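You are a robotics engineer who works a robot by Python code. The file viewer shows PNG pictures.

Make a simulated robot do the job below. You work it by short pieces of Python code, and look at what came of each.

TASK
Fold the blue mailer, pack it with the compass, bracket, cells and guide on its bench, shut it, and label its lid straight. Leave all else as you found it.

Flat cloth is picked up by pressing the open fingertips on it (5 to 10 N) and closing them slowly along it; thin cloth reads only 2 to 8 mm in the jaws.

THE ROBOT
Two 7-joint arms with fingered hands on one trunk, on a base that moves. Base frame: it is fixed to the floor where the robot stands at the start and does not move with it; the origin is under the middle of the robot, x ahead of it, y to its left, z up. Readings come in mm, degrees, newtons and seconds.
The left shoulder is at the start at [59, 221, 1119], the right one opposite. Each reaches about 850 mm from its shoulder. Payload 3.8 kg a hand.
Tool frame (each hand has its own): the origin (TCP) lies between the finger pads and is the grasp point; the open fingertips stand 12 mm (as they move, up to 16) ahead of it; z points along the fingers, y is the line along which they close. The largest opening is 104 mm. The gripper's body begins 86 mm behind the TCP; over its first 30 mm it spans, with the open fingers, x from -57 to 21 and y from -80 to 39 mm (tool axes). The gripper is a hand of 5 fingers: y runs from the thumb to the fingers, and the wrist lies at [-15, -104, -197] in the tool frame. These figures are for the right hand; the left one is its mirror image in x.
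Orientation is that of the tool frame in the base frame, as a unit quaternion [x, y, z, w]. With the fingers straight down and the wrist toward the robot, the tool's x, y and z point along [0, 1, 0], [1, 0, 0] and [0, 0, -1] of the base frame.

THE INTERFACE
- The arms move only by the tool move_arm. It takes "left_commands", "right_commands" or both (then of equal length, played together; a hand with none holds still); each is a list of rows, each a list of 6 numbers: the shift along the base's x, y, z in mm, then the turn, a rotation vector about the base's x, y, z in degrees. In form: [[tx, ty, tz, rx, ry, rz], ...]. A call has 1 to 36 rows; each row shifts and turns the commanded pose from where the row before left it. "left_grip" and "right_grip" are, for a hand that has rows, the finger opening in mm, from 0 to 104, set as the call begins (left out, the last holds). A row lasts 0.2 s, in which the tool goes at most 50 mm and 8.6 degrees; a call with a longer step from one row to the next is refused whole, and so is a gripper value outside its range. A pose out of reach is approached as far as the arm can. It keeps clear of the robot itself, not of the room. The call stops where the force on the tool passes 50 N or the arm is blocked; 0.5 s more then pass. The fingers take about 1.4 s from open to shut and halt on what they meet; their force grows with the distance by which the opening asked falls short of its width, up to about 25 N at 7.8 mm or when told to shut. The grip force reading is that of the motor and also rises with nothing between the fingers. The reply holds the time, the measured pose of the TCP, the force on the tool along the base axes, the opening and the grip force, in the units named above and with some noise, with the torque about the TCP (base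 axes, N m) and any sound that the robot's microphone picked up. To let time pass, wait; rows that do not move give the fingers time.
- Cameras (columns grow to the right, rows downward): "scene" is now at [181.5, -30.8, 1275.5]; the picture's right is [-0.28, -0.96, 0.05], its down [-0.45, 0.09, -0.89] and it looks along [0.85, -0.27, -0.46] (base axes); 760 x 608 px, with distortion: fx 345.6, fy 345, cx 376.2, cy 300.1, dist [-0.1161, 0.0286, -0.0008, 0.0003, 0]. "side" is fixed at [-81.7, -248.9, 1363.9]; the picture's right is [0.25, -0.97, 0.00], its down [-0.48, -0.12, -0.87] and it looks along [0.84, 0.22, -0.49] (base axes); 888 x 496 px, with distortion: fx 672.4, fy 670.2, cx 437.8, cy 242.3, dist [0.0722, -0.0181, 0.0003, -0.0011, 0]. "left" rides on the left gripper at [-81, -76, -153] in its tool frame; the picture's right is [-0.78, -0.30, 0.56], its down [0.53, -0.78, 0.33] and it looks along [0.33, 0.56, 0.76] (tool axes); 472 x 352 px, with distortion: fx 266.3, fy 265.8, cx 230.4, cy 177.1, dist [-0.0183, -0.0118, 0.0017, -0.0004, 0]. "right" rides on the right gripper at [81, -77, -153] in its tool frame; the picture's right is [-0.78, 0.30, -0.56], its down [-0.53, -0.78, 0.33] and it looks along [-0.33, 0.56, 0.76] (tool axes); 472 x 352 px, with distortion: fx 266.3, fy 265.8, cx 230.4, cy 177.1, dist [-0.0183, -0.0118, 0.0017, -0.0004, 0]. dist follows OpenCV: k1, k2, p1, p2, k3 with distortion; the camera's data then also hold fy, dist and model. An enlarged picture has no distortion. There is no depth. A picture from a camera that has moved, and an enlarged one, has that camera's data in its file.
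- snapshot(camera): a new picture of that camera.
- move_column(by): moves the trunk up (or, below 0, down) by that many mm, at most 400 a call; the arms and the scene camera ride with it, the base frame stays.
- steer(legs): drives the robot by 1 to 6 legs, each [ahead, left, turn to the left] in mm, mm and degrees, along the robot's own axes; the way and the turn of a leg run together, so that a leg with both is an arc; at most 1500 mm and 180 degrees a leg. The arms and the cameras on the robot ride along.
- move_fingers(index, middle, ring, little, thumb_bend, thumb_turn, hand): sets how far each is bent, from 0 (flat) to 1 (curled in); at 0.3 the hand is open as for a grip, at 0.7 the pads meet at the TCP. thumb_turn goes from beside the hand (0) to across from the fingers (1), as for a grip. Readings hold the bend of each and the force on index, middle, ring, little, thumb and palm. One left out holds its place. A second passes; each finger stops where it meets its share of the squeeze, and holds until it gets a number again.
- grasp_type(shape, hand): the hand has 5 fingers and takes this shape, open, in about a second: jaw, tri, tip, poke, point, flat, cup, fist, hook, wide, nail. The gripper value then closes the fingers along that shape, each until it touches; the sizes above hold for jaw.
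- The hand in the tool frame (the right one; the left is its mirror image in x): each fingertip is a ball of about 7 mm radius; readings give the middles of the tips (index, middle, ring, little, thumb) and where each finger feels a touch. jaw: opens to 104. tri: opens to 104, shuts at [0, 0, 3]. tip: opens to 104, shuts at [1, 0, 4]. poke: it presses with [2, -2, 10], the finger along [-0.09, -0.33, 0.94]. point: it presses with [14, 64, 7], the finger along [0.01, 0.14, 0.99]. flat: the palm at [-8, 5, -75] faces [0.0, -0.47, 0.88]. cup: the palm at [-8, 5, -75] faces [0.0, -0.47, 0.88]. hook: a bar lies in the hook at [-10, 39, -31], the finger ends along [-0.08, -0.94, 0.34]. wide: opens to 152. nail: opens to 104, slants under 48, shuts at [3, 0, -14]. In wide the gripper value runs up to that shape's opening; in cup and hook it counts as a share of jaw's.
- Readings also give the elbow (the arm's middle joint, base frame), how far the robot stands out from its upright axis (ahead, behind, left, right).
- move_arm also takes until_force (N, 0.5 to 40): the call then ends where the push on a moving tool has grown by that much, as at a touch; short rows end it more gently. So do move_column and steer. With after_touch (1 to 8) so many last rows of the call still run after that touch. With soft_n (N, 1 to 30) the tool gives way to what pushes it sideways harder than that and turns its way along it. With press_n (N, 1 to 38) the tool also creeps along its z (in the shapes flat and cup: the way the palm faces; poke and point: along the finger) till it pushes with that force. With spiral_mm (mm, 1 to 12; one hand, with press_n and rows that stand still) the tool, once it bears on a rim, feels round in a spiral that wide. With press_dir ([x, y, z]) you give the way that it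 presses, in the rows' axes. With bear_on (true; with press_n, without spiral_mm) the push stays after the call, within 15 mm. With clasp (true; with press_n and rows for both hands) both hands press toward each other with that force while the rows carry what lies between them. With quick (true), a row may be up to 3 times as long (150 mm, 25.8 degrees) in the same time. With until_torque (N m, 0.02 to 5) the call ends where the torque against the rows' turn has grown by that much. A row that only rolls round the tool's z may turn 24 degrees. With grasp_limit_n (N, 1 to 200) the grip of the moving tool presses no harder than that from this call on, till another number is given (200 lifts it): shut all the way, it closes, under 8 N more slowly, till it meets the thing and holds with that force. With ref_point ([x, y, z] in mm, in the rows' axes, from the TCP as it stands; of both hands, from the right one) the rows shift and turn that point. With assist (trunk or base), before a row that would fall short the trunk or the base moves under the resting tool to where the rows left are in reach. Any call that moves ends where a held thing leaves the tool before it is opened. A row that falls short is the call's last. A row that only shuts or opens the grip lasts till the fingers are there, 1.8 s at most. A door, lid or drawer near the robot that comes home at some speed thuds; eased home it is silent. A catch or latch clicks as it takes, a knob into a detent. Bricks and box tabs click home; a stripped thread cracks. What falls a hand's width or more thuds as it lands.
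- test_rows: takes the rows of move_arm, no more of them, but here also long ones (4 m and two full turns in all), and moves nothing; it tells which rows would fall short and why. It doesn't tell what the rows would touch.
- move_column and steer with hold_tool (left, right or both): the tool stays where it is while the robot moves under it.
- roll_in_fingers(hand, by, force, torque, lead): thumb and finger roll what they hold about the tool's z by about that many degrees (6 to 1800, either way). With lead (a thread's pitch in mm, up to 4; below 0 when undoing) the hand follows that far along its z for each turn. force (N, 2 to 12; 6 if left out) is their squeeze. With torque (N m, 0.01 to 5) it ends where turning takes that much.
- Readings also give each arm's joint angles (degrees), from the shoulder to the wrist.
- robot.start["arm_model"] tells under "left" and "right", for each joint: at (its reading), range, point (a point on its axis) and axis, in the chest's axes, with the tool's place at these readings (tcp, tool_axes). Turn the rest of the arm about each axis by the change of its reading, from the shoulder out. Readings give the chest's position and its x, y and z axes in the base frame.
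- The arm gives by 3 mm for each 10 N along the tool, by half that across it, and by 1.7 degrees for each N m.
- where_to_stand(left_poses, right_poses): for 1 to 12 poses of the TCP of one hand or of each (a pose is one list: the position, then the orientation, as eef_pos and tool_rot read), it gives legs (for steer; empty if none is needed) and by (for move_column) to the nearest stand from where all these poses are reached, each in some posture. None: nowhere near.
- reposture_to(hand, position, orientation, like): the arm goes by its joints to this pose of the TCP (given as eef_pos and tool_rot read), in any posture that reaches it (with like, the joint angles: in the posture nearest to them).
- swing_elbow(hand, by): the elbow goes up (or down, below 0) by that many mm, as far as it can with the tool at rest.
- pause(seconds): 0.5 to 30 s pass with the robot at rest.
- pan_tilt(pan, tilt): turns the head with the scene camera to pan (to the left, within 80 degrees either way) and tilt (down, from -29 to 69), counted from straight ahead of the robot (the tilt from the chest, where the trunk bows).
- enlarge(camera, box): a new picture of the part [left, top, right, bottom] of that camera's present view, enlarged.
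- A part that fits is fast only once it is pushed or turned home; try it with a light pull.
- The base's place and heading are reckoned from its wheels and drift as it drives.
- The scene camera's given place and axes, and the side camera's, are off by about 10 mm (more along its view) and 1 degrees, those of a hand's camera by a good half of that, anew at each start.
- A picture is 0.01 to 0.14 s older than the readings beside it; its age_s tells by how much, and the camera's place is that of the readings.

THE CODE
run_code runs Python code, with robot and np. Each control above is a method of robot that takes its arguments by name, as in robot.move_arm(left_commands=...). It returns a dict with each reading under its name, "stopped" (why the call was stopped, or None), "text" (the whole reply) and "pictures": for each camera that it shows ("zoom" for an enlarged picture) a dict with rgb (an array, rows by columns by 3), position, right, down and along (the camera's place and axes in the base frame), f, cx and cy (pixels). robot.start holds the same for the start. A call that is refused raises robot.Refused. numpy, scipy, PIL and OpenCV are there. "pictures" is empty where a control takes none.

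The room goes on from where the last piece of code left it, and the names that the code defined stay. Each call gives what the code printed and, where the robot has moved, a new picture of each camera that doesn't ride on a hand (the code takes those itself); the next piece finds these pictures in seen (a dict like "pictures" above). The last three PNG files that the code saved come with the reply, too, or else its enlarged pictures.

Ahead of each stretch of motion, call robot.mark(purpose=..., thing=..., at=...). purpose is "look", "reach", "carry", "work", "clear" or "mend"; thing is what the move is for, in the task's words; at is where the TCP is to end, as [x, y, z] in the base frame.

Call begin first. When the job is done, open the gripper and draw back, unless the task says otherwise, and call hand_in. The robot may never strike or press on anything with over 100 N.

Request:
begin()

```text
The code runs in /workdir/runs/start0.
clock: 0.0
left_eef_pos: [615.6, 49.9, 1000.5]
left_tool_rot: [0.707, 0.707, 0.0, 0.0]
left_ft_force: [-0.7, 0.3, 0.3]
left_moment: [0.03, -0.01, -0.02]
left_finger_gap: 103.6
left_grasp_force: 0.0
left_shape: jaw
left_bend: [0.3, 0.3, 0.3, 0.3, 0.3, 0.97]
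left_finger forces: [0.0, 0.0, 0.0, 0.0, 0.0, 0.0]
left_fingertips: [[-6.0, 57.9, 3.1], [11.1, 59.1, 3.8], [27.8, 59.8, 0.2], [43.1, 57.6, -19.0], [-0.2, -59.4, 2.1]]
left_joint angles: [69.4, 7.3, -33.8, 89.2, 18.6, -103.9, 34.6]
left_elbow: [321.7, 240.0, 993.3]
right_eef_pos: [396.3, -324.1, 1024.5]
right_tool_rot: [0.707, 0.707, 0.0, 0.0]
right_ft_force: [-0.2, 0.3, -0.7]
right_moment: [0.03, -0.03, -0.03]
right_finger_gap: 103.6
right_grasp_force: 0.0
right_shape: jaw
right_bend: [0.3, 0.3, 0.3, 0.3, 0.3, 0.97]
right_finger forces: [0.0, 0.0, 0.0, 0.0, 0.0, 0.0]
right_fingertips: [[6.6, 58.9, 2.7], [-10.9, 58.5, 3.8], [-28.0, 58.7, 0.1], [-42.8, 57.2, -19.5], [0.3, -58.5, 2.3]]
right_joint angles: [50.6, 118.4, -26.7, 137.8, 94.9, -54.8, 38.6]
right_elbow: [-4.9, -484.5, 1234.0]
trunk travel left (down, up): [-200.0, 256.0]
robot x, y, heading: [2.7, -2.2, 0.2]
stands out: [691.0, 316.0, 310.0, 563.0]
chest position: [20.3, -0.7, 1125.8]
chest axes: [[0.9851, 0.0, -0.1721], [0.0, 1.0, 0.0001], [0.1721, -0.0001, 0.9851]]
head pan, tilt: [-16.6, 17.6]
at 0 s; pictures: scene, side
```

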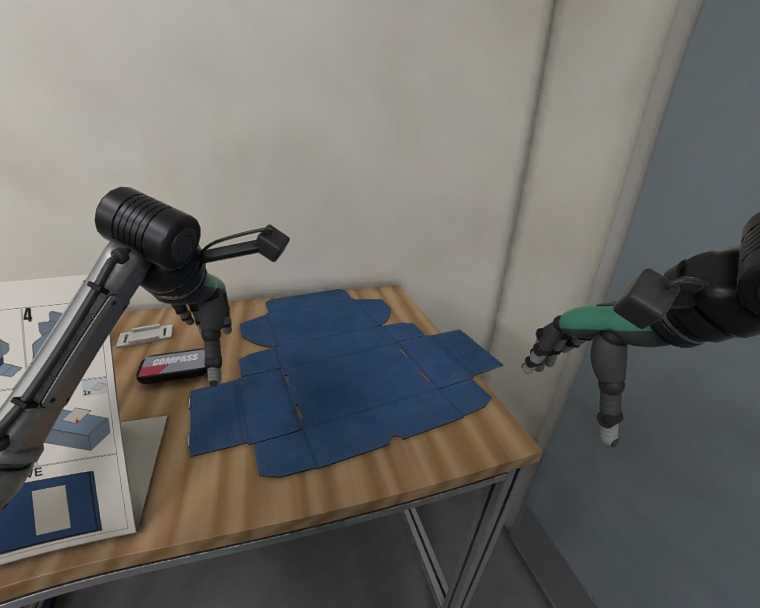

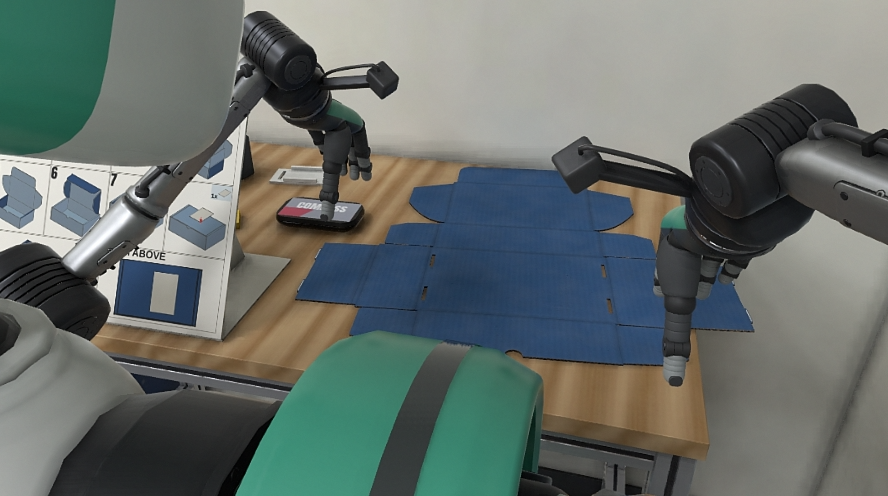

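```python
import os, json
from PIL import Image
print(robot.start.keys())
print({k:(v if k not in('pictures','text') else None) for k,v in robot.start.items()})
for k,v in robot.start['pictures'].items():
    print(k,{a:b for a,b in v.items() if a!='rgb'})
print([m for m in dir(robot) if not m.startswith('_')])
r=robot.enlarge(camera='side',box=[0,130,300,360])
Image.fromarray(r['pictures']['zoom']['rgb']).save('a.png')
print({a:b for a,b in r['pictures']['zoom'].items() if a!='rgb'}, r['pictures']['zoom']['rgb'].shape)
r=robot.snapshot(camera='left')
Image.fromarray(r['pictures']['left']['rgb']).save('b.png')
r=robot.snapshot(camera='right')
Image.fromarray(r['pictures']['right']['rgb']).save('c.png')
```

```text
dict_keys(['stopped', 'text', 'clock', 'left_eef_pos', 'left_tool_rot', 'left_ft_force', 'left_moment', 'left_finger_gap', 'left_grasp_force', 'left_shape', 'left_bend', 'left_finger forces', 'left_fingertips', 'left_joint angles', 'left_elbow', 'right_eef_pos', 'right_tool_rot', 'right_ft_force', 'right_moment', 'right_finger_gap', 'right_grasp_force', 'right_shape', 'right_bend', 'right_finger forces', 'right_fingertips', 'right_joint angles', 'right_elbow', 'trunk travel left (down, up)', 'robot x, y, heading', 'stands out', 'chest position', 'chest axes', 'head pan, tilt', 'pictures', 'arm_model'])
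{'stopped': None, 'text': None, 'clock': 0.0, 'left_eef_pos': [615.6, 49.9, 1000.5], 'left_tool_rot': [0.707, 0.707, 0.0, 0.0], 'left_ft_force': [-0.7, 0.3, 0.3], 'left_moment': [0.03, -0.01, -0.02], 'left_finger_gap': 103.6, 'left_grasp_force': 0.0, 'left_shape': 'jaw', 'left_bend': [0.3, 0.3, 0.3, 0.3, 0.3, 0.97], 'left_finger forces': [0.0, 0.0, 0.0, 0.0, 0.0, 0.0], 'left_fingertips': [[-6.0, 57.9, 3.1], [11.1, 59.1, 3.8], [27.8, 59.8, 0.2], [43.1, 57.6, -19.0], [-0.2, -59.4, 2.1]], 'left_joint angles': [69.4, 7.3, -33.8, 89.2, 18.6, -103.9, 34.6], 'left_elbow': [321.7, 240.0, 993.3], 'right_eef_pos': [396.3, -324.1, 1024.5], 'right_tool_rot': [0.707, 0.707, 0.0, 0.0], 'right_ft_force': [-0.2, 0.3, -0.7], 'right_moment': [0.03, -0.03, -0.03], 'right_finger_gap': 103.6, 'right_grasp_force': 0.0, 'right_shape': 'jaw', 'right_bend': [0.3, 0.3, 0.3, 0.3, 0.3, 0.97], 'right_finger forces': [0.0, 0.0, 0.0, 0.0, 0.0, 0.0], 'right_fingertips': [[6.6, 58.9, 2.7], [-10.9, 58.5, 3.8], [-28.0, 58.7, 0.1], [-42.8, 57.2, -19.5], [0.3, -58.5, 2.3]], 'right_joint angles': [50.6, 118.4, -26.7, 137.8, 94.9, -54.8, 38.6], 'right_elbow': [-4.9, -484.5, 1234.0], 'trunk travel left (down, up)': [-200.0, 256.0], 'robot x, y, heading': [2.7, -2.2, 0.2], 'stands out': [691.0, 316.0, 310.0, 563.0], 'chest position': [20.3, -0.7, 1125.8], 'chest axes': [[0.9851, 0.0, -0.1721], [0.0, 1.0, 0.0001], [0.1721, -0.0001, 0.9851]], 'head pan, tilt': [-16.6, 17.6], 'pictures': None, 'arm_model': {'left': {'at': [69.44, 7.25, -33.85, 89.21, 18.64, -103.94, 34.58], 'range': [[-66.0, 170.0], [-23.0, 147.0], [-147.0, 147.0], [2.0, 144.0], [-164.0, 164.0], [-115.0, 115.0], [-172.0, 172.0]], 'point': [[39.7, 152.2, 0.2], [39.7, 221.2, 0.2], [121.1, 232.3, -30.3], [321.5, 241.7, -79.2], [387.7, 187.9, -11.3],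 [470.2, 65.0, 155.6], [510.4, 65.0, 118.0]], 'axis': [[0.0, -1.0, 0.0001], [0.3509, 0.0001, 0.9364], [-0.9289, -0.1262, 0.3481], [-0.0973, -0.8239, -0.5583], [-0.3701, 0.5507, -0.7482], [-0.3876, -0.8235, -0.4144], [-0.7303, 0.0, 0.6831]], 'slides': [False, False, False, False, False, False, False], 'tcp': [607.1, 50.0, -20.7], 'tool_axes': [[-0.0001, 1.0, -0.0001], [0.9851, 0.0001, 0.1722], [0.1722, -0.0001, -0.9851]]}, 'right': {'at': [50.64, 118.39, -26.68, 137.85, 94.88, -54.76, 38.63], 'range': [[-66.0, 170.0], [-23.0, 147.0], [-147.0, 147.0], [2.0, 144.0], [-164.0, 164.0], [-115.0, 115.0], [-172.0, 172.0]], 'point': [[39.7, -152.0, 0.2], [39.7, -221.0, 0.2], [7.5, -298.1, 26.7], [-41.9, -484.2, 101.3], [60.0, -452.9, 124.5], [251.3, -339.5, 140.6], [291.4, -339.5, 103.0]], 'axis': [[0.0, -1.0, 0.0001], [-0.634, -0.0001, -0.7733], [-0.3677, -0.8797, 0.3015], [-0.3231, 0.4249, 0.8456], [0.8578, 0.5089, 0.0721], [0.4257, -0.7821, 0.4551], [0.7301, -0.0002, -0.6833]], 'slides': [False, False, False, False, False, False, False], 'tcp': [388.1, -324.5, -35.7], 'tool_axes': [[0.0011, 1.0, 0.0009], [0.9851, -0.0013, 0.1719], [0.1719, 0.0006, -0.9851]]}}}
scene {'position': array([ 181.5,  -30.8, 1275.5]), 'right': array([-0.2808, -0.9585,  0.049 ]), 'down': array([-0.4501,  0.0864, -0.8888]), 'along': array([ 0.8477, -0.2716, -0.4557]), 'f': 345.6, 'cx': 376.2, 'cy': 300.1, 'fy': 345.0, 'dist': array([-0.1161,  0.0286, -0.0008,  0.0003,  0.    ]), 'model': 'radial', 'age_s': 0.044}
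right {'position': array([ 319.4, -243.4, 1175.4]), 'right': array([ 0.2948, -0.7767,  0.5566]), 'down': array([-0.7774, -0.5337, -0.3329]), 'along': array([ 0.5556, -0.3346, -0.7612]), 'f': 266.3, 'cx': 230.4, 'cy': 177.1, 'fy': 265.8, 'dist': array([-0.0183, -0.0118,  0.0017, -0.0004,  0.    ]), 'model': 'radial', 'age_s': 0.042}
left {'position': array([ 539.1,  -31.5, 1153.6]), 'right': array([-0.295 , -0.777 , -0.5562]), 'down': array([-0.7782,  0.533 , -0.332 ]), 'along': array([ 0.5545,  0.3348, -0.7618]), 'f': 266.3, 'cx': 230.4, 'cy': 177.1, 'fy': 265.8, 'dist': array([-0.0183, -0.0118,  0.0017, -0.0004,  0.    ]), 'model': 'radial', 'age_s': 0.04}
side {'position': array([ -81.7, -248.9, 1363.9]), 'right': array([ 0.2497, -0.9683,  0.    ]), 'down': array([-0.4759, -0.1227, -0.8709]), 'along': array([ 0.8433,  0.2174, -0.4915]), 'f': 672.4, 'cx': 437.8, 'cy': 242.3, 'fy': 670.2, 'dist': array([ 0.0722, -0.0181,  0.0003, -0.0011,  0.    ]), 'model': 'radial', 'age_s': 0.076}
['Refused', 'start']
{'position': array([ -81.7, -248.9, 1363.9]), 'right': array([ 0.2497, -0.9683,  0.    ]), 'down': array([-0.4759, -0.1227, -0.8709]), 'along': array([ 0.8433,  0.2174, -0.4915]), 'f': 1460.1, 'cx': 984.8, 'cy': 243.3, 'age_s': 0.076} (498, 888, 3)
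at 0 s; pictures: a.png, b.png, c.png
```

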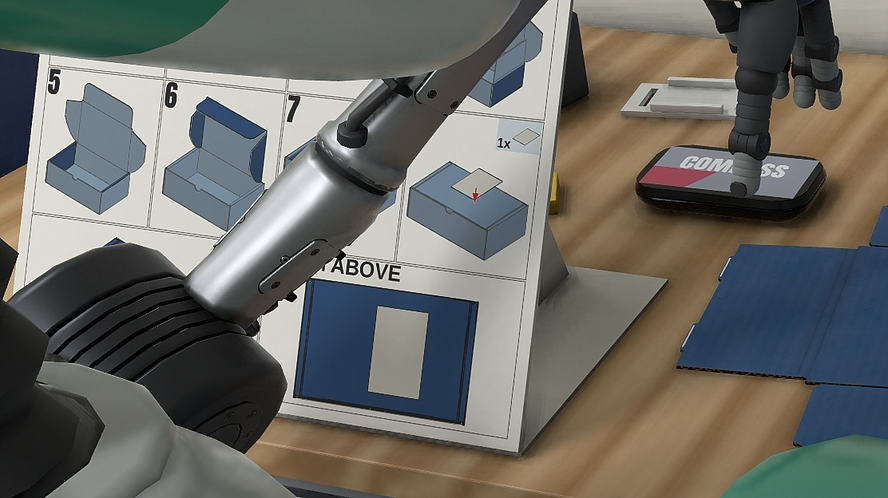

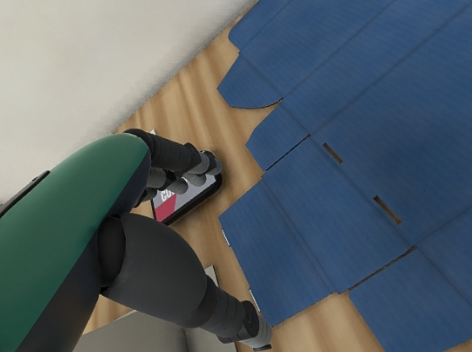

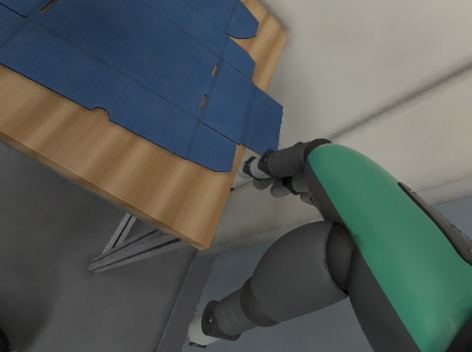

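```python
def save(p,name): Image.fromarray(p['rgb']).save(name)
def zoom(cam,box,name=None):
    r=robot.enlarge(camera=cam,box=box); p=r['pictures']['zoom']
    if name: save(p,name)
    return p
P0=robot.start['pictures']
Z={}
Z['scene0_box']=zoom('scene',[170,270,520,500],'a.png')
robot.mark(purpose='look',thing='instruction sheet and items',at=[615.6,49.9,1000.5])
r=robot.pan_tilt(pan=25,tilt=25)
print(r['text'])
```

```text
clock: 1.5
left_eef_pos: [615.6, 49.9, 1000.5]
left_tool_rot: [0.707, 0.707, 0.0, 0.0]
left_ft_force: [-0.1, 1.1, 0.3]
left_moment: [0.05, 0.01, 0.0]
left_finger_gap: 103.6
left_grasp_force: 0.0
left_shape: jaw
left_bend: [0.3, 0.3, 0.3, 0.3, 0.3, 0.97]
left_finger forces: [0.1, 0.0, 0.0, 0.0, 0.0, 0.0]
left_fingertips: [[-6.0, 57.9, 3.1], [11.1, 59.1, 3.8], [27.8, 59.8, 0.2], [43.1, 57.6, -19.0], [-0.2, -59.4, 2.1]]
left_joint angles: [69.4, 7.3, -33.8, 89.2, 18.6, -103.9, 34.6]
left_elbow: [321.7, 240.0, 993.3]
right_eef_pos: [396.3, -324.1, 1024.5]
right_tool_rot: [0.707, 0.707, 0.0, 0.0]
right_ft_force: [0.2, -0.5, 0.2]
right_moment: [0.0, 0.02, 0.06]
right_finger_gap: 103.6
right_grasp_force: 0.0
right_shape: jaw
right_bend: [0.3, 0.3, 0.3, 0.3, 0.3, 0.97]
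right_finger forces: [0.0, 0.0, 0.1, 0.1, 0.0, 0.0]
right_fingertips: [[6.6, 58.9, 2.7], [-10.9, 58.5, 3.8], [-28.0, 58.7, 0.1], [-42.8, 57.2, -19.5], [0.3, -58.5, 2.3]]
right_joint angles: [50.6, 118.4, -26.7, 137.8, 94.9, -54.8, 38.6]
right_elbow: [-4.9, -484.5, 1234.0]
trunk travel left (down, up): [-200.0, 256.0]
robot x, y, heading: [2.7, -2.2, 0.2]
stands out: [691.0, 316.0, 310.0, 563.0]
chest position: [20.3, -0.7, 1125.8]
chest axes: [[0.9851, 0.0, -0.1721], [0.0, 1.0, 0.0001], [0.1721, -0.0001, 0.9851]]
head pan, tilt: [25.0, 25.1]
at 1 s; pictures: scene, side, a.png
```

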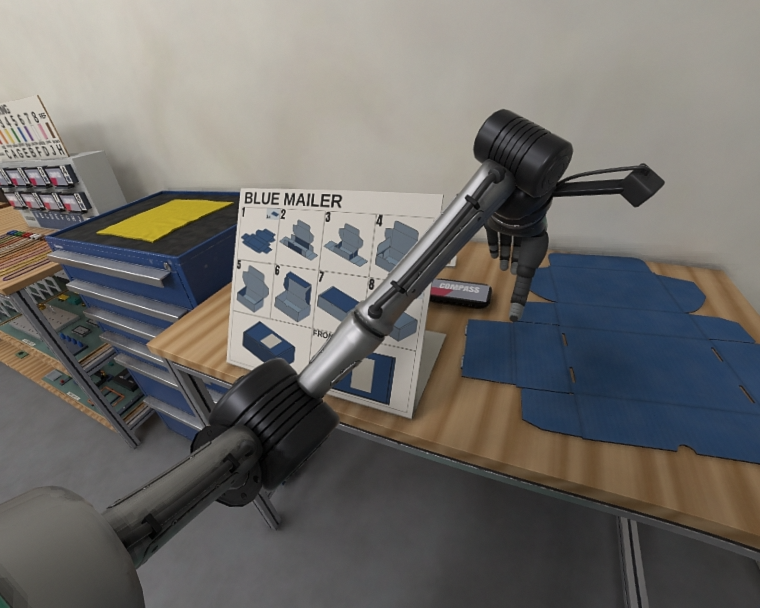

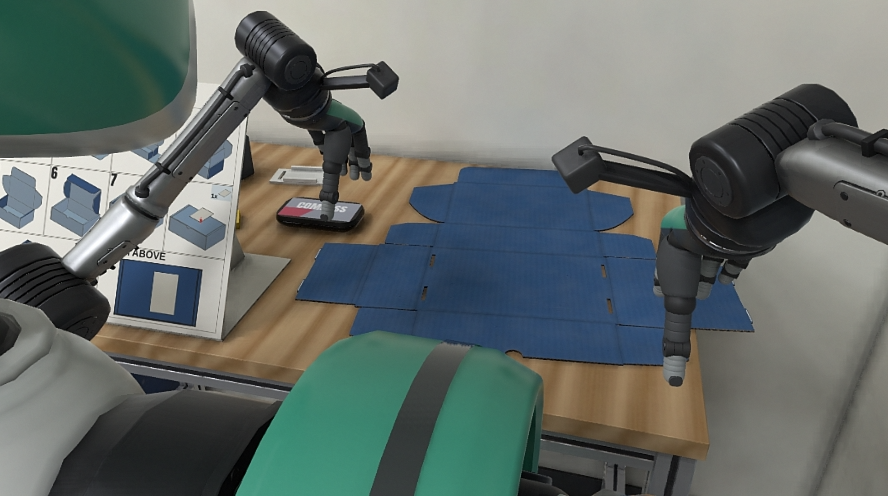

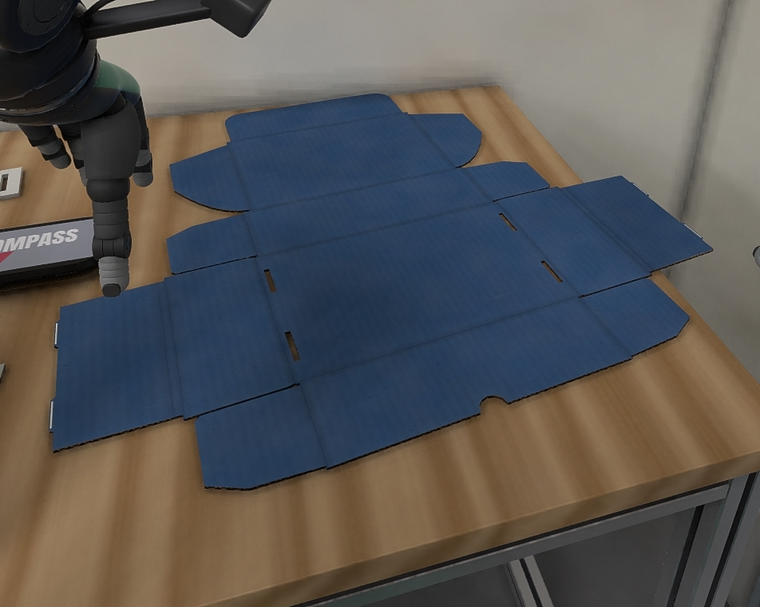

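```python
P1=dict(seen)
zoom('scene',[220,180,450,420],'a.png')
zoom('scene',[230,200,340,290],'b.png')
zoom('scene',[315,200,425,290],'c.png')
```

```text
at 1 s; pictures: a.png, b.png, c.png
```

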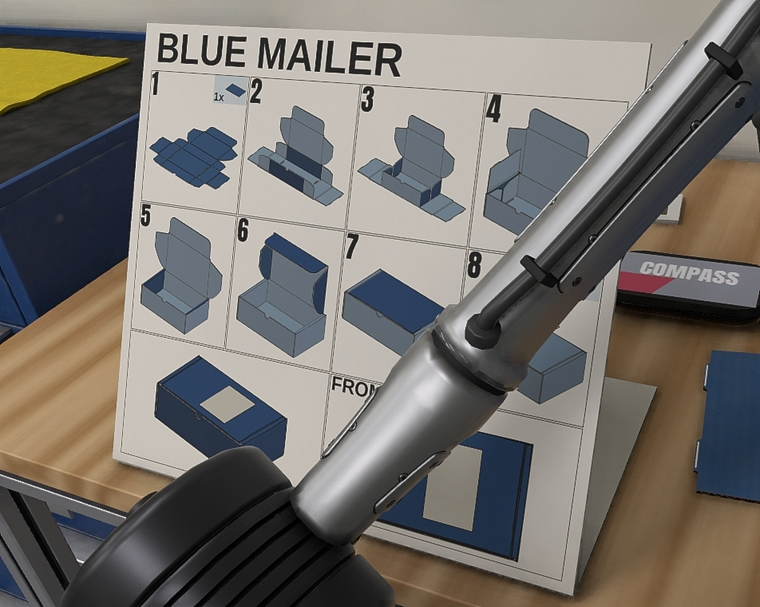

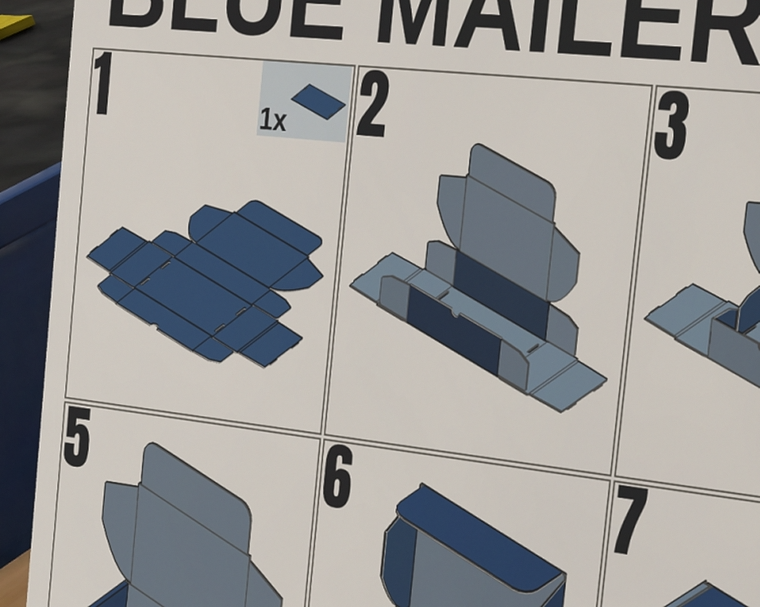

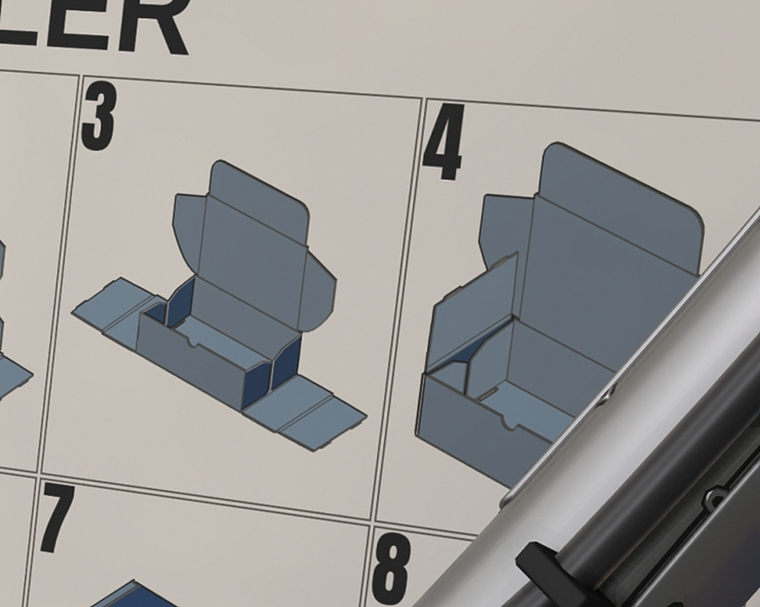

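```python
zoom('scene',[228,255,328,335],'a.png')
zoom('scene',[228,310,328,380],'b.png')
zoom('side',[90,170,250,340],'c.png')
```

```text
at 1 s; pictures: a.png, b.png, c.png
```

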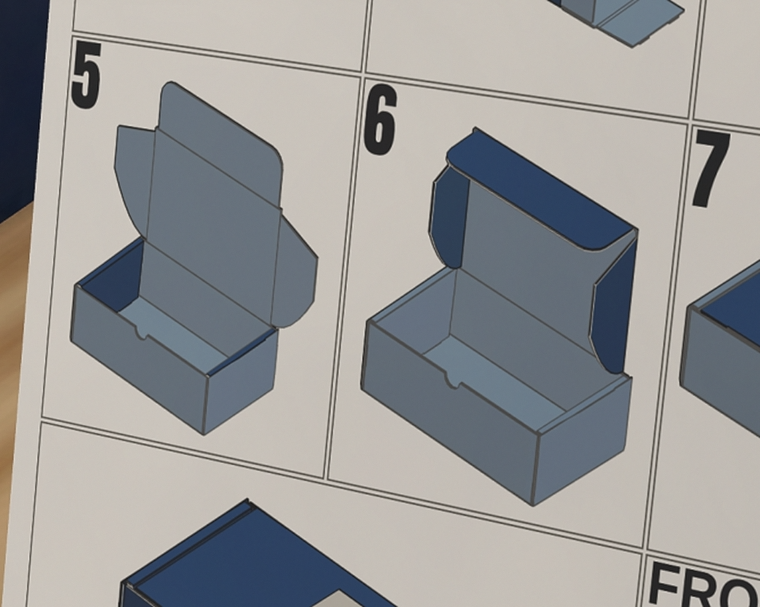

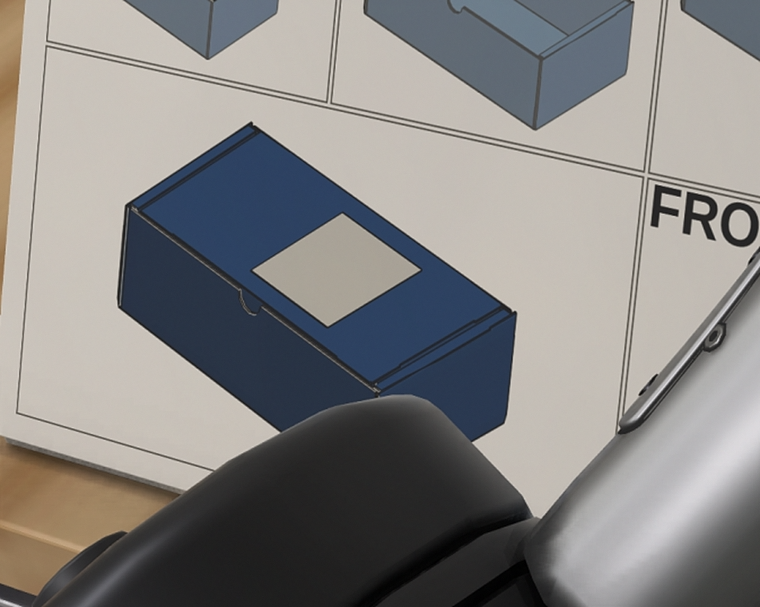

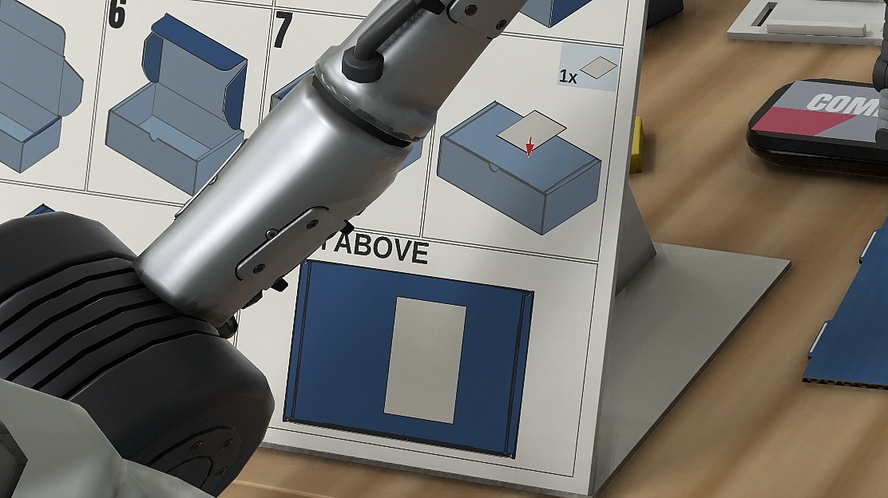

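```python
import cv2
def ray(p,uv):
    uv=np.array(uv,float).reshape(-1,1,2)
    K=np.array([[p['f'],0,p['cx']],[0,p.get('fy',p['f']),p['cy']],[0,0,1]])
    d=np.array(p.get('dist',np.zeros(5)),float)
    n=cv2.undistortPointsIter(uv,K,d,None,None,(3,50,1e-9)).reshape(-1,2)
    R=np.array([p['right'],p['down'],p['along']])
    v=np.c_[n,np.ones(len(n))]@R
    return v/np.linalg.norm(v,axis=1,keepdims=True)
def onz(p,uv,z):
    v=ray(p,uv); o=np.array(p['position'])
    return np.squeeze(o+v*((z-o[2])/v[:,2:3]))
def onplane(p,uv,pt,n):
    v=ray(p,uv); o=np.array(p['position']); n=np.array(n,float)
    return np.squeeze(o+v*(((np.array(pt)-o)@n)/(v@n))[:,None])
def proj(p,X):
    X=np.array(X,float).reshape(-1,3)
    R=np.array([p['right'],p['down'],p['along']])
    c=(X-np.array(p['position']))@R.T
    K=np.array([[p['f'],0,p['cx']],[0,p.get('fy',p['f']),p['cy']],[0,0,1]])
    d=np.array(p.get('dist',np.zeros(5)),float)
    return np.squeeze(cv2.projectPoints(c,np.zeros(3),np.zeros(3),K,d)[0])
def tri(obs):
    A=np.zeros((3,3));b=np.zeros(3)
    for p,uv in obs:
        v=ray(p,uv)[0];M=np.eye(3)-np.outer(v,v);A+=M;b+=M@np.array(p['position'])
    X=np.linalg.solve(A,b)
    return X,[round(float(np.linalg.norm(np.cross(ray(p,uv)[0],X-p['position']))),1) for p,uv in obs]
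np.set_printoptions(precision=1,suppress=True,linewidth=150)
Z['side_box']=zoom('side',[280,140,770,400],'a.png')
Z['left0']=zoom('left',[170,0,472,352],'b.png')
Z['right0']=zoom('right',[0,0,330,270],'c.png')
for k in Z: print(k,Z[k]['rgb'].shape,Z[k]['f'])
```

```text
scene0_box (607, 760, 3) 698.4
side_box (498, 888, 3) 1232.6
left0 (351, 472, 3) 251.8
right0 (351, 472, 3) 331.7
at 1 s; pictures: a.png, b.png, c.png
```

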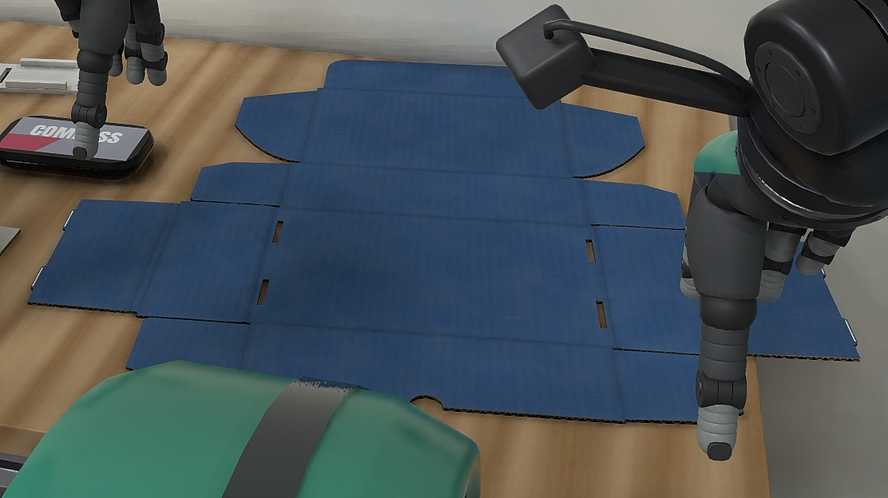

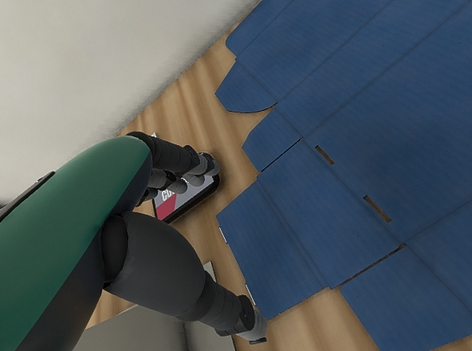

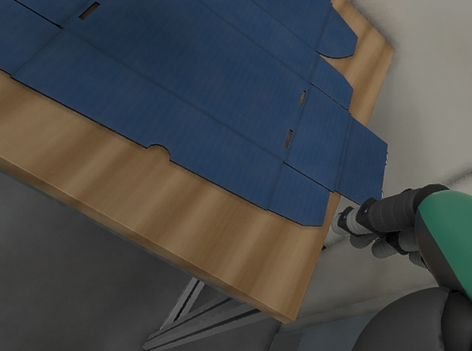

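```python
S,D,L,Rr=Z['scene0_box'],Z['side_box'],Z['left0'],Z['right0']
pts={'slotLF':[(S,(270,281)),(D,(278,231)),(L,(324,155))],
'slotLN':[(S,(292,346)),(D,(263,292)),(L,(377,209)),(Rr,(89,11))],
'slotRF':[(S,(508,221)),(D,(591,251)),(Rr,(303,98))],
'slotRN':[(S,(552,271)),(D,(601,314)),(Rr,(289,139))],
'Lwing near':[(S,(53,451)),(D,(28,303)),(L,(266,322))],
'Lwing far':[(S,(62,306)),(D,(81,199)),(L,(216,216))],
'Rwing near':[(S,(713,251)),(D,(859,360))],
'table corner':[(P0['scene'],(541,452)),(P0['side'],(708,444)),(P0['right'],(206,249))]}
for k,o in pts.items(): print(k,*tri(o))
for z in (840,850,860):
    print(z)
    for k,o in pts.items(): print(' ',k,[onz(p,uv,z)[:2] for p,uv in o])
```

```text
slotLF [690.3 -35.7 870. ] [14.9, 13.4, 2.1]
slotLN [610.8 -48.5 865.5] [13.1, 14.2, 1.6, 5.1]
slotRF [ 718.9 -272.7  871.3] [10.7, 12.2, 6.0]
slotRN [ 630.5 -282.2  877. ] [10.9, 11.3, 6.2]
Lwing near [553.4 109.2 870.5] [15.4, 13.2, 3.2]
Lwing far [696.4 128.7 871.8] [16.1, 13.4, 3.0]
Rwing near [ 620.5 -440.9  878.9] [9.4, 9.4]
table corner [ 423.5 -374.6  880.7] [9.3, 8.3, 1.9]
840
  slotLF [array([703.7, -32.1]), array([762.4, -22.9]), array([708.7, -35.2])]
  slotLN [array([618.9, -44.7]), array([672.2, -35. ]), array([617.2, -48.2]), array([632.4, -38.9])]
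  slotRF [array([ 744.2, -280.6]), array([ 795.1, -274.7]), array([ 754.7, -281.2])]
  slotRN [array([ 657.9, -293.8]), array([ 706.6, -285.6]), array([ 665.4, -293.3])]
  Lwing near [array([560.2, 120.7]), array([613.8, 132.1]), array([558.1, 126.1])]
  Lwing far [array([710.8, 141.2]), array([771.9, 155.7]), array([718. , 148.3])]
  Rwing near [array([ 649.6, -469.2]), array([ 694.1, -462.9])]
  table corner [array([ 439.2, -398.6]), array([ 478.4, -390.3]), array([ 437.7, -395. ])]
850
  slotLF [array([691.7, -32.1]), array([746.3, -27.2]), array([703.3, -35.1])]
  slotLN [array([608.8, -44.3]), array([657.8, -39.1]), array([614.7, -47.7]), array([623., -45.])]
  slotRF [array([ 731.3, -274.9]), array([ 778.3, -274.2]), array([ 741.7, -280.1])]
  slotRN [array([ 647. , -287.7]), array([ 691.5, -284.9]), array([ 655.1, -291.8])]
  Lwing near [array([551.5, 117.3]), array([600.5, 124.8]), array([557.5, 121.1])]
  Lwing far [array([698.7, 137.3]), array([755.6, 148. ]), array([712.3, 142.5])]
  Rwing near [array([ 638.8, -459.1]), array([ 679.3, -458.8])]
  table corner [array([ 433.3, -390.2]), array([ 467.7, -387.6]), array([ 434.2, -390.5])]
860
  slotLF [array([679.7, -32.1]), array([730.2, -31.6]), array([697.9, -35. ])]
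  slotLN [array([598.8, -44. ]), array([643.4, -43.2]), array([612.2, -47.1]), array([613.7, -51.1])]
  slotRF [array([ 718.4, -269.2]), array([ 761.6, -273.7]), array([ 728.8, -279. ])]
  slotRN [array([ 636. , -281.7]), array([ 676.5, -284.2]), array([ 644.8, -290.3])]
  Lwing near [array([542.8, 113.8]), array([587.2, 117.6]), array([556.9, 116. ])]
  Lwing far [array([686.5, 133.3]), array([739.3, 140.3]), array([706.6, 136.8])]
  Rwing near [array([ 628.1, -449.1]), array([ 664.5, -454.8])]
  table corner [array([ 427.4, -381.7]), array([ 457. , -384.9]), array([ 430.7, -386. ])]
at 1 s; pictures: none, as the robot has not moved
```

```python
from scipy.spatial.transform import Rotation as Rot
def tips(r,h):
    R=Rot.from_quat(r[h+'_tool_rot']).as_matrix()
    return np.array(r[h+'_eef_pos'])+np.array(r[h+'_fingertips'])@R.T
def overlay(p,X,name,rad=7,scale=1):
    im=p['rgb'].copy()
    if scale!=1: im=cv2.resize(im,None,fx=scale,fy=scale,interpolation=cv2.INTER_CUBIC)
    X=np.array(X).reshape(-1,3)
    uv=proj(p,X).reshape(-1,2)
    for x,u in zip(X,uv):
        d=(x-p['position'])@p['along']
        if d>0 and np.all(np.abs(u)<5000): cv2.circle(im,(int(round(u[0]*scale)),int(round(u[1]*scale))),max(1,int(rad*p['f']/d*scale)),(255,0,0),1)
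    Image.fromarray(im).save(name); return uv
r=robot.pause(seconds=0.5) if False else r
st=robot.start
TL,TR=tips(st,'left'),tips(st,'right')
Z['sideL']=zoom('side',[280,140,420,230]); print(overlay(Z['sideL'],TL,'a.png'))
Z['sideR']=zoom('side',[600,240,800,400]); print(overlay(Z['sideR'],TR,'b.png'))
print(overlay(P0['scene'],np.r_[TL,TR],'c.png',scale=2))
```

```text
[[526.4 244.9]
 [460.4 238.1]
 [394.8 215.9]
 [325.1 138.7]
 [310.3 462.3]]
[[331.  183.4]
 [393.9 196. ]
 [459.3 193.4]
 [529.6 145.5]
 [372.8 452.8]]
[[231.8 320.8]
 [220.6 321.9]
 [209.  320.7]
 [196.  311.3]
 [220.3 367.2]
 [523.2 361.4]
 [534.2 360.2]
 [545.4 355.8]
 [559.4 342.4]
 [598.6 427.9]]
at 1 s; pictures: a.png, b.png, c.png
```

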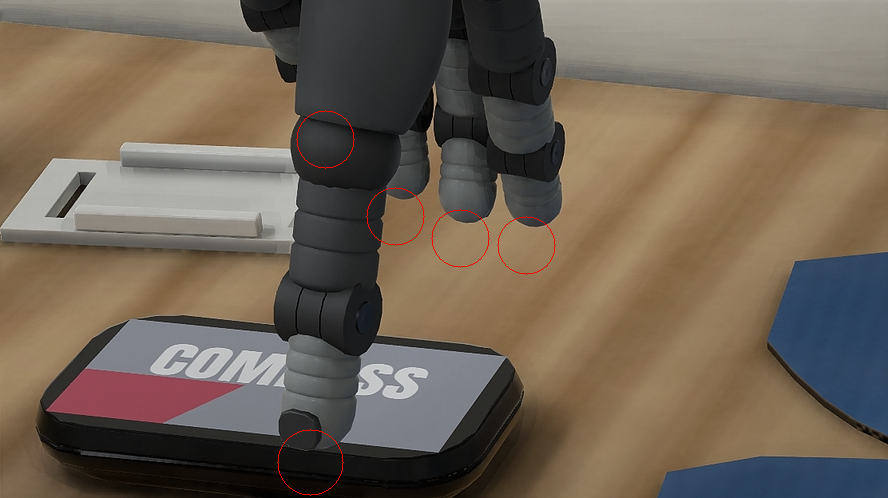

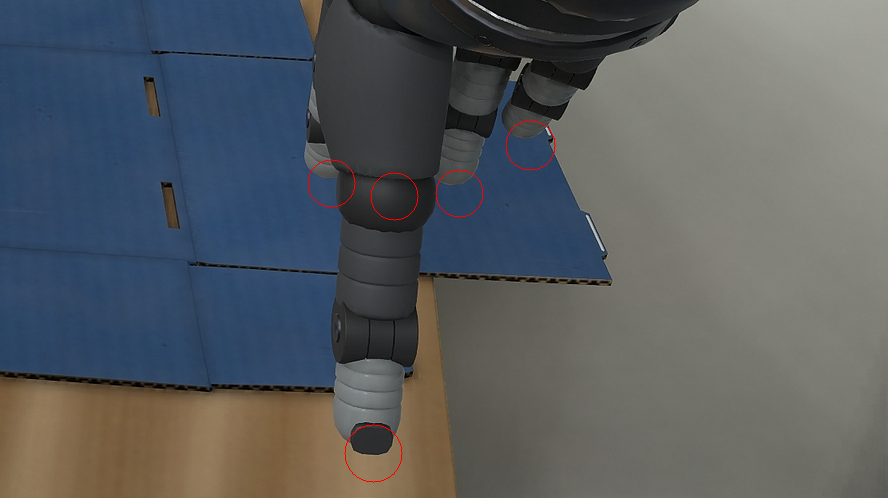

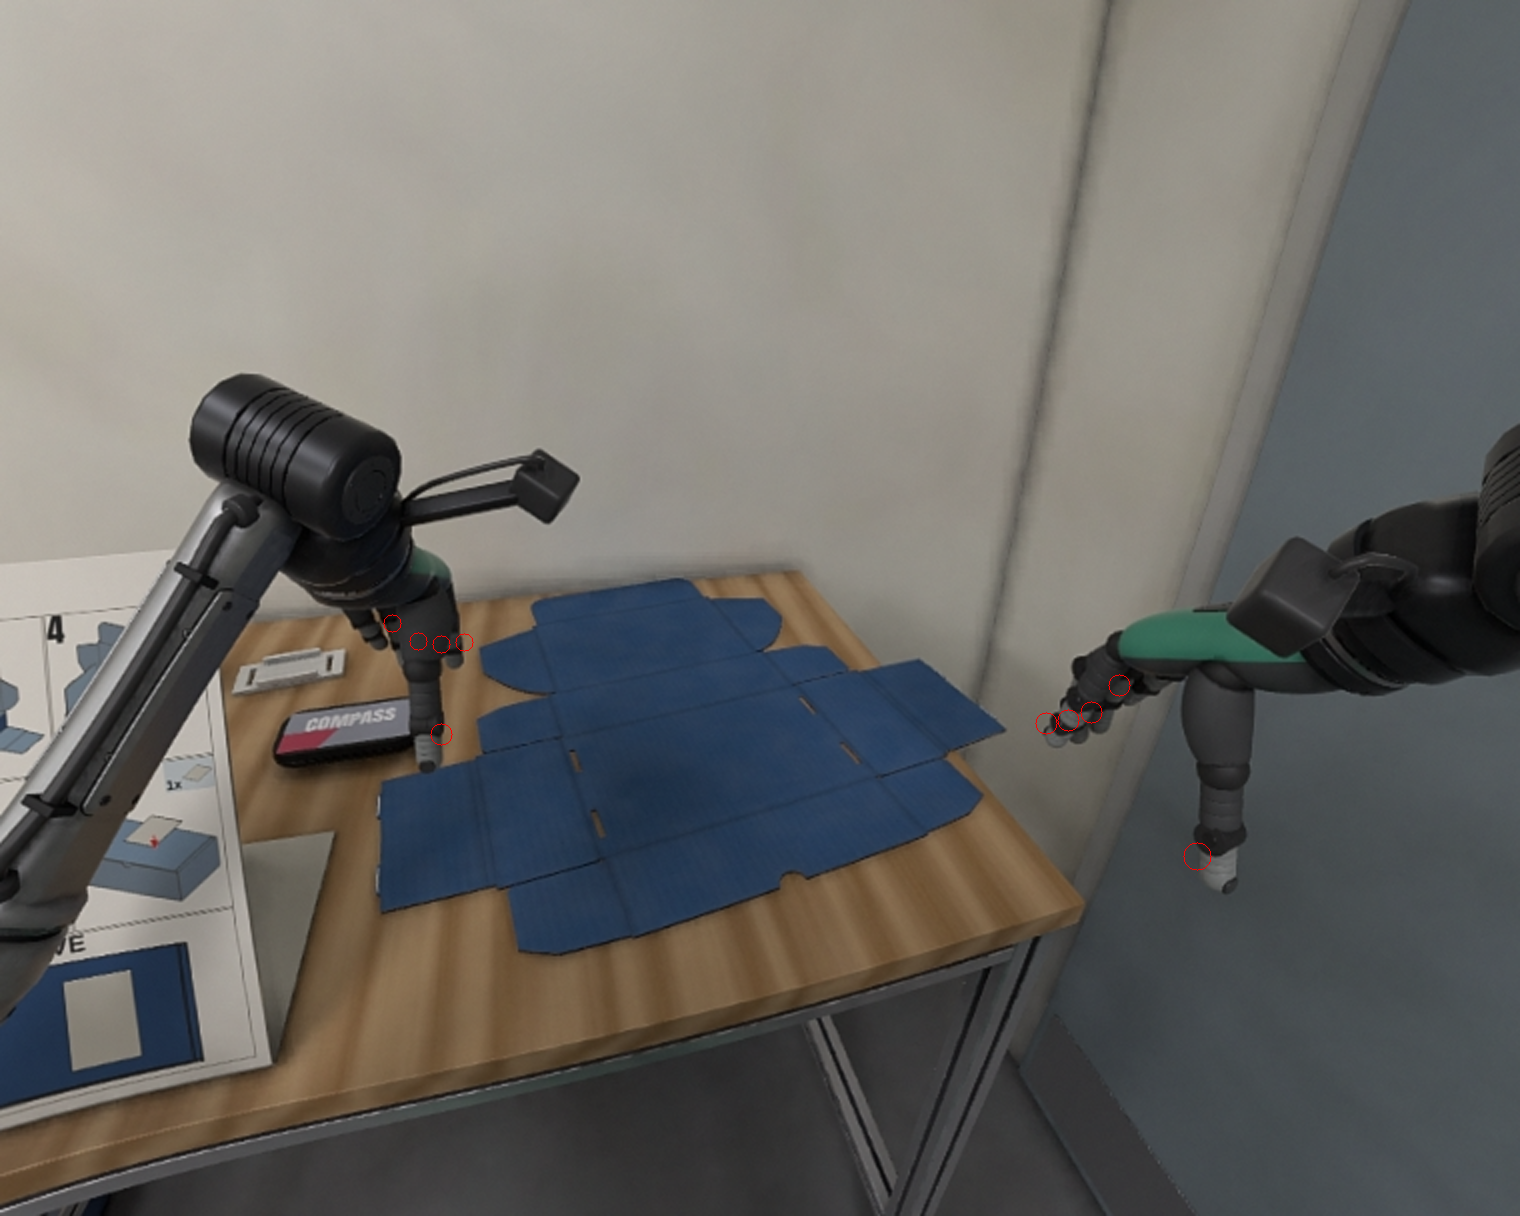

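```python
Z['sc1_hand']=zoom('scene',[470,230,580,330]); print(overlay(Z['sc1_hand'],TL,'a.png'))
Z['sc1_box']=zoom('scene',[450,240,760,470],'b.png')
Z['leftF']=zoom('left',[150,120,300,352]); print(overlay(Z['leftF'],TL,'c.png'))
```

```text
[[372.  238.1]
 [301.8 229. ]
 [237.2 206.9]
 [184.5 137.5]
 [294.6 483.1]]
[[223.3  63.1]
 [200.6  78.6]
 [174.7  91.2]
 [131.3  97.8]
 [290.8 295.7]]
at 1 s; pictures: a.png, b.png, c.png
```

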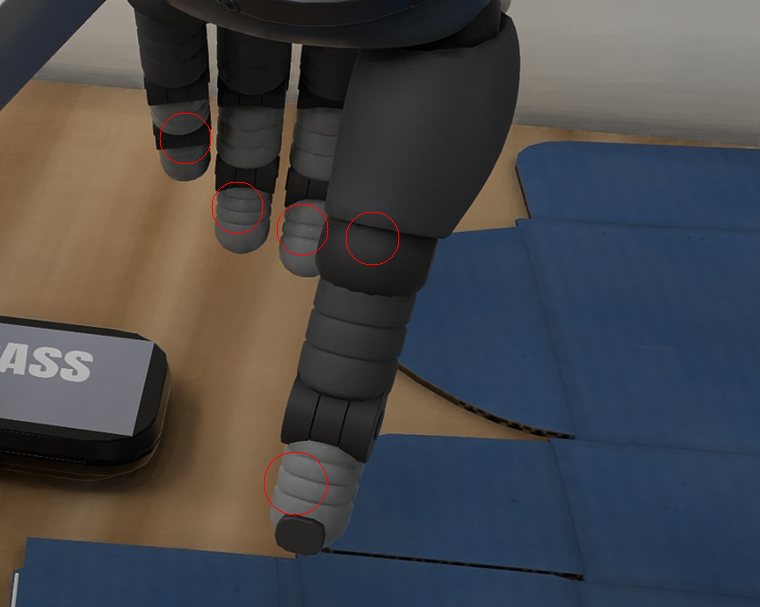

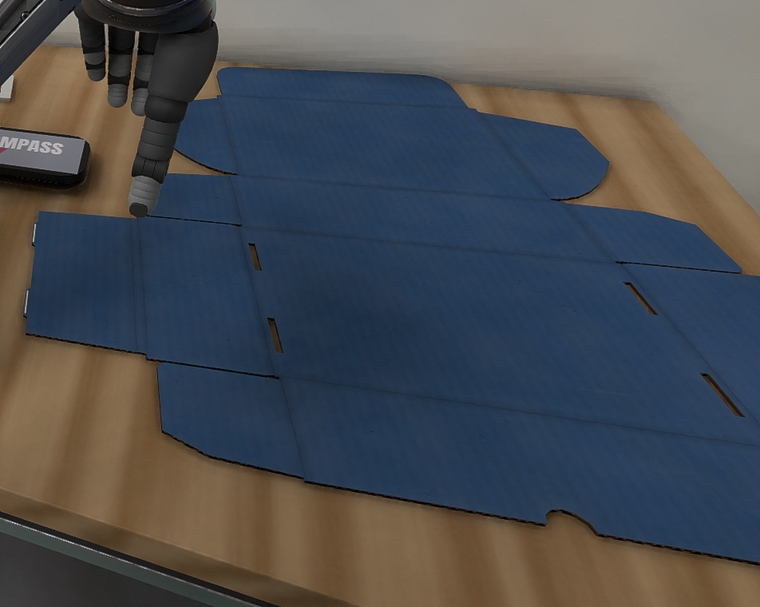

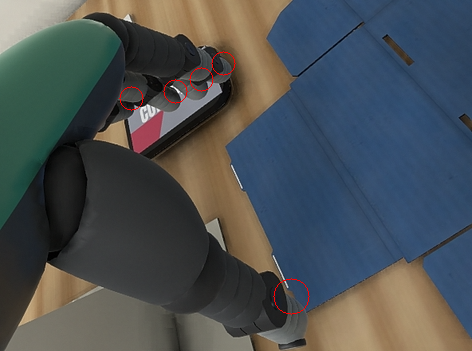

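```python
from scipy.optimize import least_squares
CAL={c:np.zeros(6) for c in ('scene','side','left','right')}
def cor(p,cam,cal=None):
    x=(cal or CAL)[cam]
    R=np.array([p['right'],p['down'],p['along']]).T
    q=dict(p); q['position']=np.array(p['position'])+R@x[:3]
    R2=R@Rot.from_rotvec(np.radians(x[3:])).as_matrix()
    q['right'],q['down'],q['along']=R2.T
    return q
S1=Z['sc1_box']
KN=[('side',Z['sideL'],(530,198),TL[0]),('side',Z['sideL'],(466,194),TL[1]),('side',Z['sideL'],(404,171),TL[2]),('side',Z['sideL'],(320,418),TL[4]),
('side',Z['sideR'],(367,414),TR[4]),('side',Z['sideR'],(330,153),TR[0]),('side',Z['sideR'],(461,159),TR[2]),('side',Z['sideR'],(527,113),TR[3]),
('scene',Z['sc1_hand'],(184,156),TL[3]),('scene',Z['sc1_hand'],(241,227),TL[2]),('scene',Z['sc1_hand'],(305,250),TL[1]),('scene',Z['sc1_hand'],(308,514),TL[4]),
('scene',P0['scene'],(227.5,329.5),TL[0]),('scene',P0['scene'],(214,379),TL[4]),('scene',P0['scene'],(608,435),TR[4]),('scene',P0['scene'],(528.5,367.5),TR[0]),
('left',Z['leftF'],(222,67),TL[0]),('left',Z['leftF'],(198,83),TL[1]),('left',Z['leftF'],(170,96),TL[2]),('left',Z['leftF'],(288,322),TL[4]),
('right',P0['right'],(245,164),TR[0]),('right',P0['right'],(201,330),TR[4])]
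UN={'slotLF':[('scene',S,(270,281)),('side',D,(278,231)),('left',L,(324,155)),('scene',S1,(255,257))],
'slotLN':[('scene',S,(292,346)),('side',D,(263,292)),('left',L,(377,209)),('right',Rr,(89,11)),('scene',S1,(276,335))],
'slotRF':[('scene',S,(508,221)),('side',D,(591,251)),('right',Rr,(303,98)),('scene',S1,(640,298))],
'slotRN':[('scene',S,(552,271)),('side',D,(601,314)),('right',Rr,(289,139)),('scene',S1,(722,395))],
'Lwing near':[('scene',S,(53,450)),('side',D,(28,302)),('scene',S1,(26,333))],
'Lwing far':[('scene',S,(62,306)),('side',D,(81,199)),('left',L,(216,216)),('scene',S1,(39,211))],
'Rwing near':[('scene',S,(713,251)),('side',D,(859,359))],
'notchR':[('scene',S,(506,403)),('side',D,(443,408)),('right',Rr,(170,160)),('scene',S1,(598,533))],
'LlidwingTip':[('scene',S,(170,165)),('side',D,(244,98)),('left',L,(215,94))],
'tabcorner':[('scene',P0['scene'],(541,452)),('side',P0['side'],(708,444)),('right',P0['right'],(208,246))]}
def BA(KN,UN,zfix=None):
    names=list(UN); cams=list(CAL)
    def f(x):
        cal={c:x[6*i:6*i+6] for i,c in enumerate(cams)}; res=[]
        for c in cams:
            s=1 if c in('scene','side') else .6
            res+=list(cal[c]/(s*np.array([7,7,12,.8,.8,.8])))
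        def e(c,p,uv,X,sig):
            q=cor(p,c,cal); v=ray(q,uv)[0]; d=X-q['position']; w=d-(d@v)*v
            return [w@q['right']/sig,w@q['down']/sig]
        for c,p,uv,X in KN: res+=e(c,p,uv,X,1.5)
        for i,n in enumerate(names):
            X=np.r_[x[25+2*i:27+2*i],x[24]-(3 if n.startswith('tab') else 0)]
            for c,p,uv in UN[n]: res+=e(c,p,uv,X,1.0)
        if zfix: res.append((x[24]-zfix)/0.5)
        return np.array(res)
    x0=np.r_[np.zeros(24),860,np.concatenate([onz(UN[n][0][1],UN[n][0][2],860)[:2] for n in names])]
    s=least_squares(f,x0,loss='soft_l1')
    for i,c in enumerate(cams): CAL[c]=s.x[6*i:6*i+6]; print(c,np.round(CAL[c],2))
    print('z',s.x[24],'rms',np.sqrt(np.mean(s.fun[24:]**2)))
    print((s.fun[24:24+2*len(KN)]*1.5).reshape(-1,2).T)
    return {n:s.x[25+2*i:27+2*i] for i,n in enumerate(names)},s.x[24]
pp,zc=BA(KN,UN); print(pp)
```

```text
scene [ 0.9 -4.1 12.2  0.6  0.2  0.9]
side [ 0.4  2.8 -4.4 -0.6 -0.1  0.1]
left [ 0.6 -1.7  6.   0.5  0.2 -0.2]
right [-0.3 -4.9  0.7  0.3 -0.1  0. ]
z 863.7883086361951 rms 0.456866593209859
[[ 1.   0.7 -0.1  0.1  0.5 -0.1 -1.  -0.   0.5  0.   0.6  0.2 -0.3  1.1 -1.1 -1.9 -1.  -0.7  0.1  0.4  0.9 -0. ]
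 [ 0.2 -0.4 -0.2 -0.8  0.2 -0.6  0.4 -0.2  0.2 -0.1 -0.4 -0.5  0.4 -0.5  1.4  0.1  0.9  0.8  0.7 -2.5  1.9 -2.1]]
{'slotLF': array([699.8, -37.3]), 'slotLN': array([616.6, -48.6]), 'slotRF': array([ 732.2, -273.9]), 'slotRN': array([ 648.8, -285. ]), 'Lwing near': array([563.3, 109.9]), 'Lwing far': array([708.7, 130. ]), 'Rwing near': array([ 638.7, -450.8]), 'notchR': array([ 521.2, -192.4]), 'LlidwingTip': array([925.7,  56.1]), 'tabcorner': array([ 440.8, -383.4])}
at 1 s; pictures: none, as the robot has not moved
```

```python
def ortho(p,cam,c,ang,z,ur,vr,s=2,grid=20,name=None):
    # u: depth axis (up in picture), v: left axis
    q=cor(p,cam); a=np.radians(ang); eu=np.array([np.cos(a),np.sin(a),0]); ev=np.array([-np.sin(a),np.cos(a),0])
    U=np.arange(ur[1],ur[0],-1/s); V=np.arange(vr[1],vr[0],-1/s)
    VV,UU=np.meshgrid(V,U)
    X=np.array([c[0],c[1],z])+UU[...,None]*eu+VV[...,None]*ev
    R=np.array([q['right'],q['down'],q['along']]); C=(X-q['position'])@R.T
    x=C[...,0]/C[...,2]; y=C[...,1]/C[...,2]; k=q.get('dist',np.zeros(5)); r2=x*x+y*y; g=1+k[0]*r2+k[1]*r2*r2
    xd=x*g+2*k[2]*x*y+k[3]*(r2+2*x*x); yd=y*g+k[2]*(r2+2*y*y)+2*k[3]*x*y
    im=cv2.remap(p['rgb'],(xd*q['f']+q['cx']).astype('f4'),(yd*q.get('fy',q['f'])+q['cy']).astype('f4'),cv2.INTER_CUBIC)
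    im=np.clip((im/255.)**0.75*255,0,255).astype('u1')
    if grid:
        for u in range(int(np.ceil(ur[0]/grid))*grid,int(ur[1]),grid):
            yy=int((ur[1]-u)*s); cv2.line(im,(0,yy),(10,yy),(255,255,0),1); cv2.putText(im,str(u),(12,yy+4),0,.4,(255,255,0),1)
            for v in range(int(np.ceil(vr[0]/grid))*grid,int(vr[1]),grid): cv2.circle(im,(int((vr[1]-v)*s),yy),1,(255,255,0),-1)
        for v in range(int(np.ceil(vr[0]/grid))*grid,int(vr[1]),grid):
            xx=int((vr[1]-v)*s); cv2.line(im,(xx,0),(xx,10),(255,255,0),1); cv2.putText(im,str(v),(xx-12,22+(12 if (v//grid)%2 else 0)),0,.38,(255,255,0),1)
    if name: Image.fromarray(im).save(name)
    return im
c0=np.mean([pp[k] for k in('slotLF','slotLN','slotRF','slotRN')],0); print(c0)
_=ortho(S,'scene',c0,7.75,zc,(-260,400),(-320,320),name='a.png')
_=ortho(D,'side',c0,7.75,zc,(-260,400),(-320,320),name='b.png')
```

```text
[ 674.4 -161.2]
at 1 s; pictures: a.png, b.png
```

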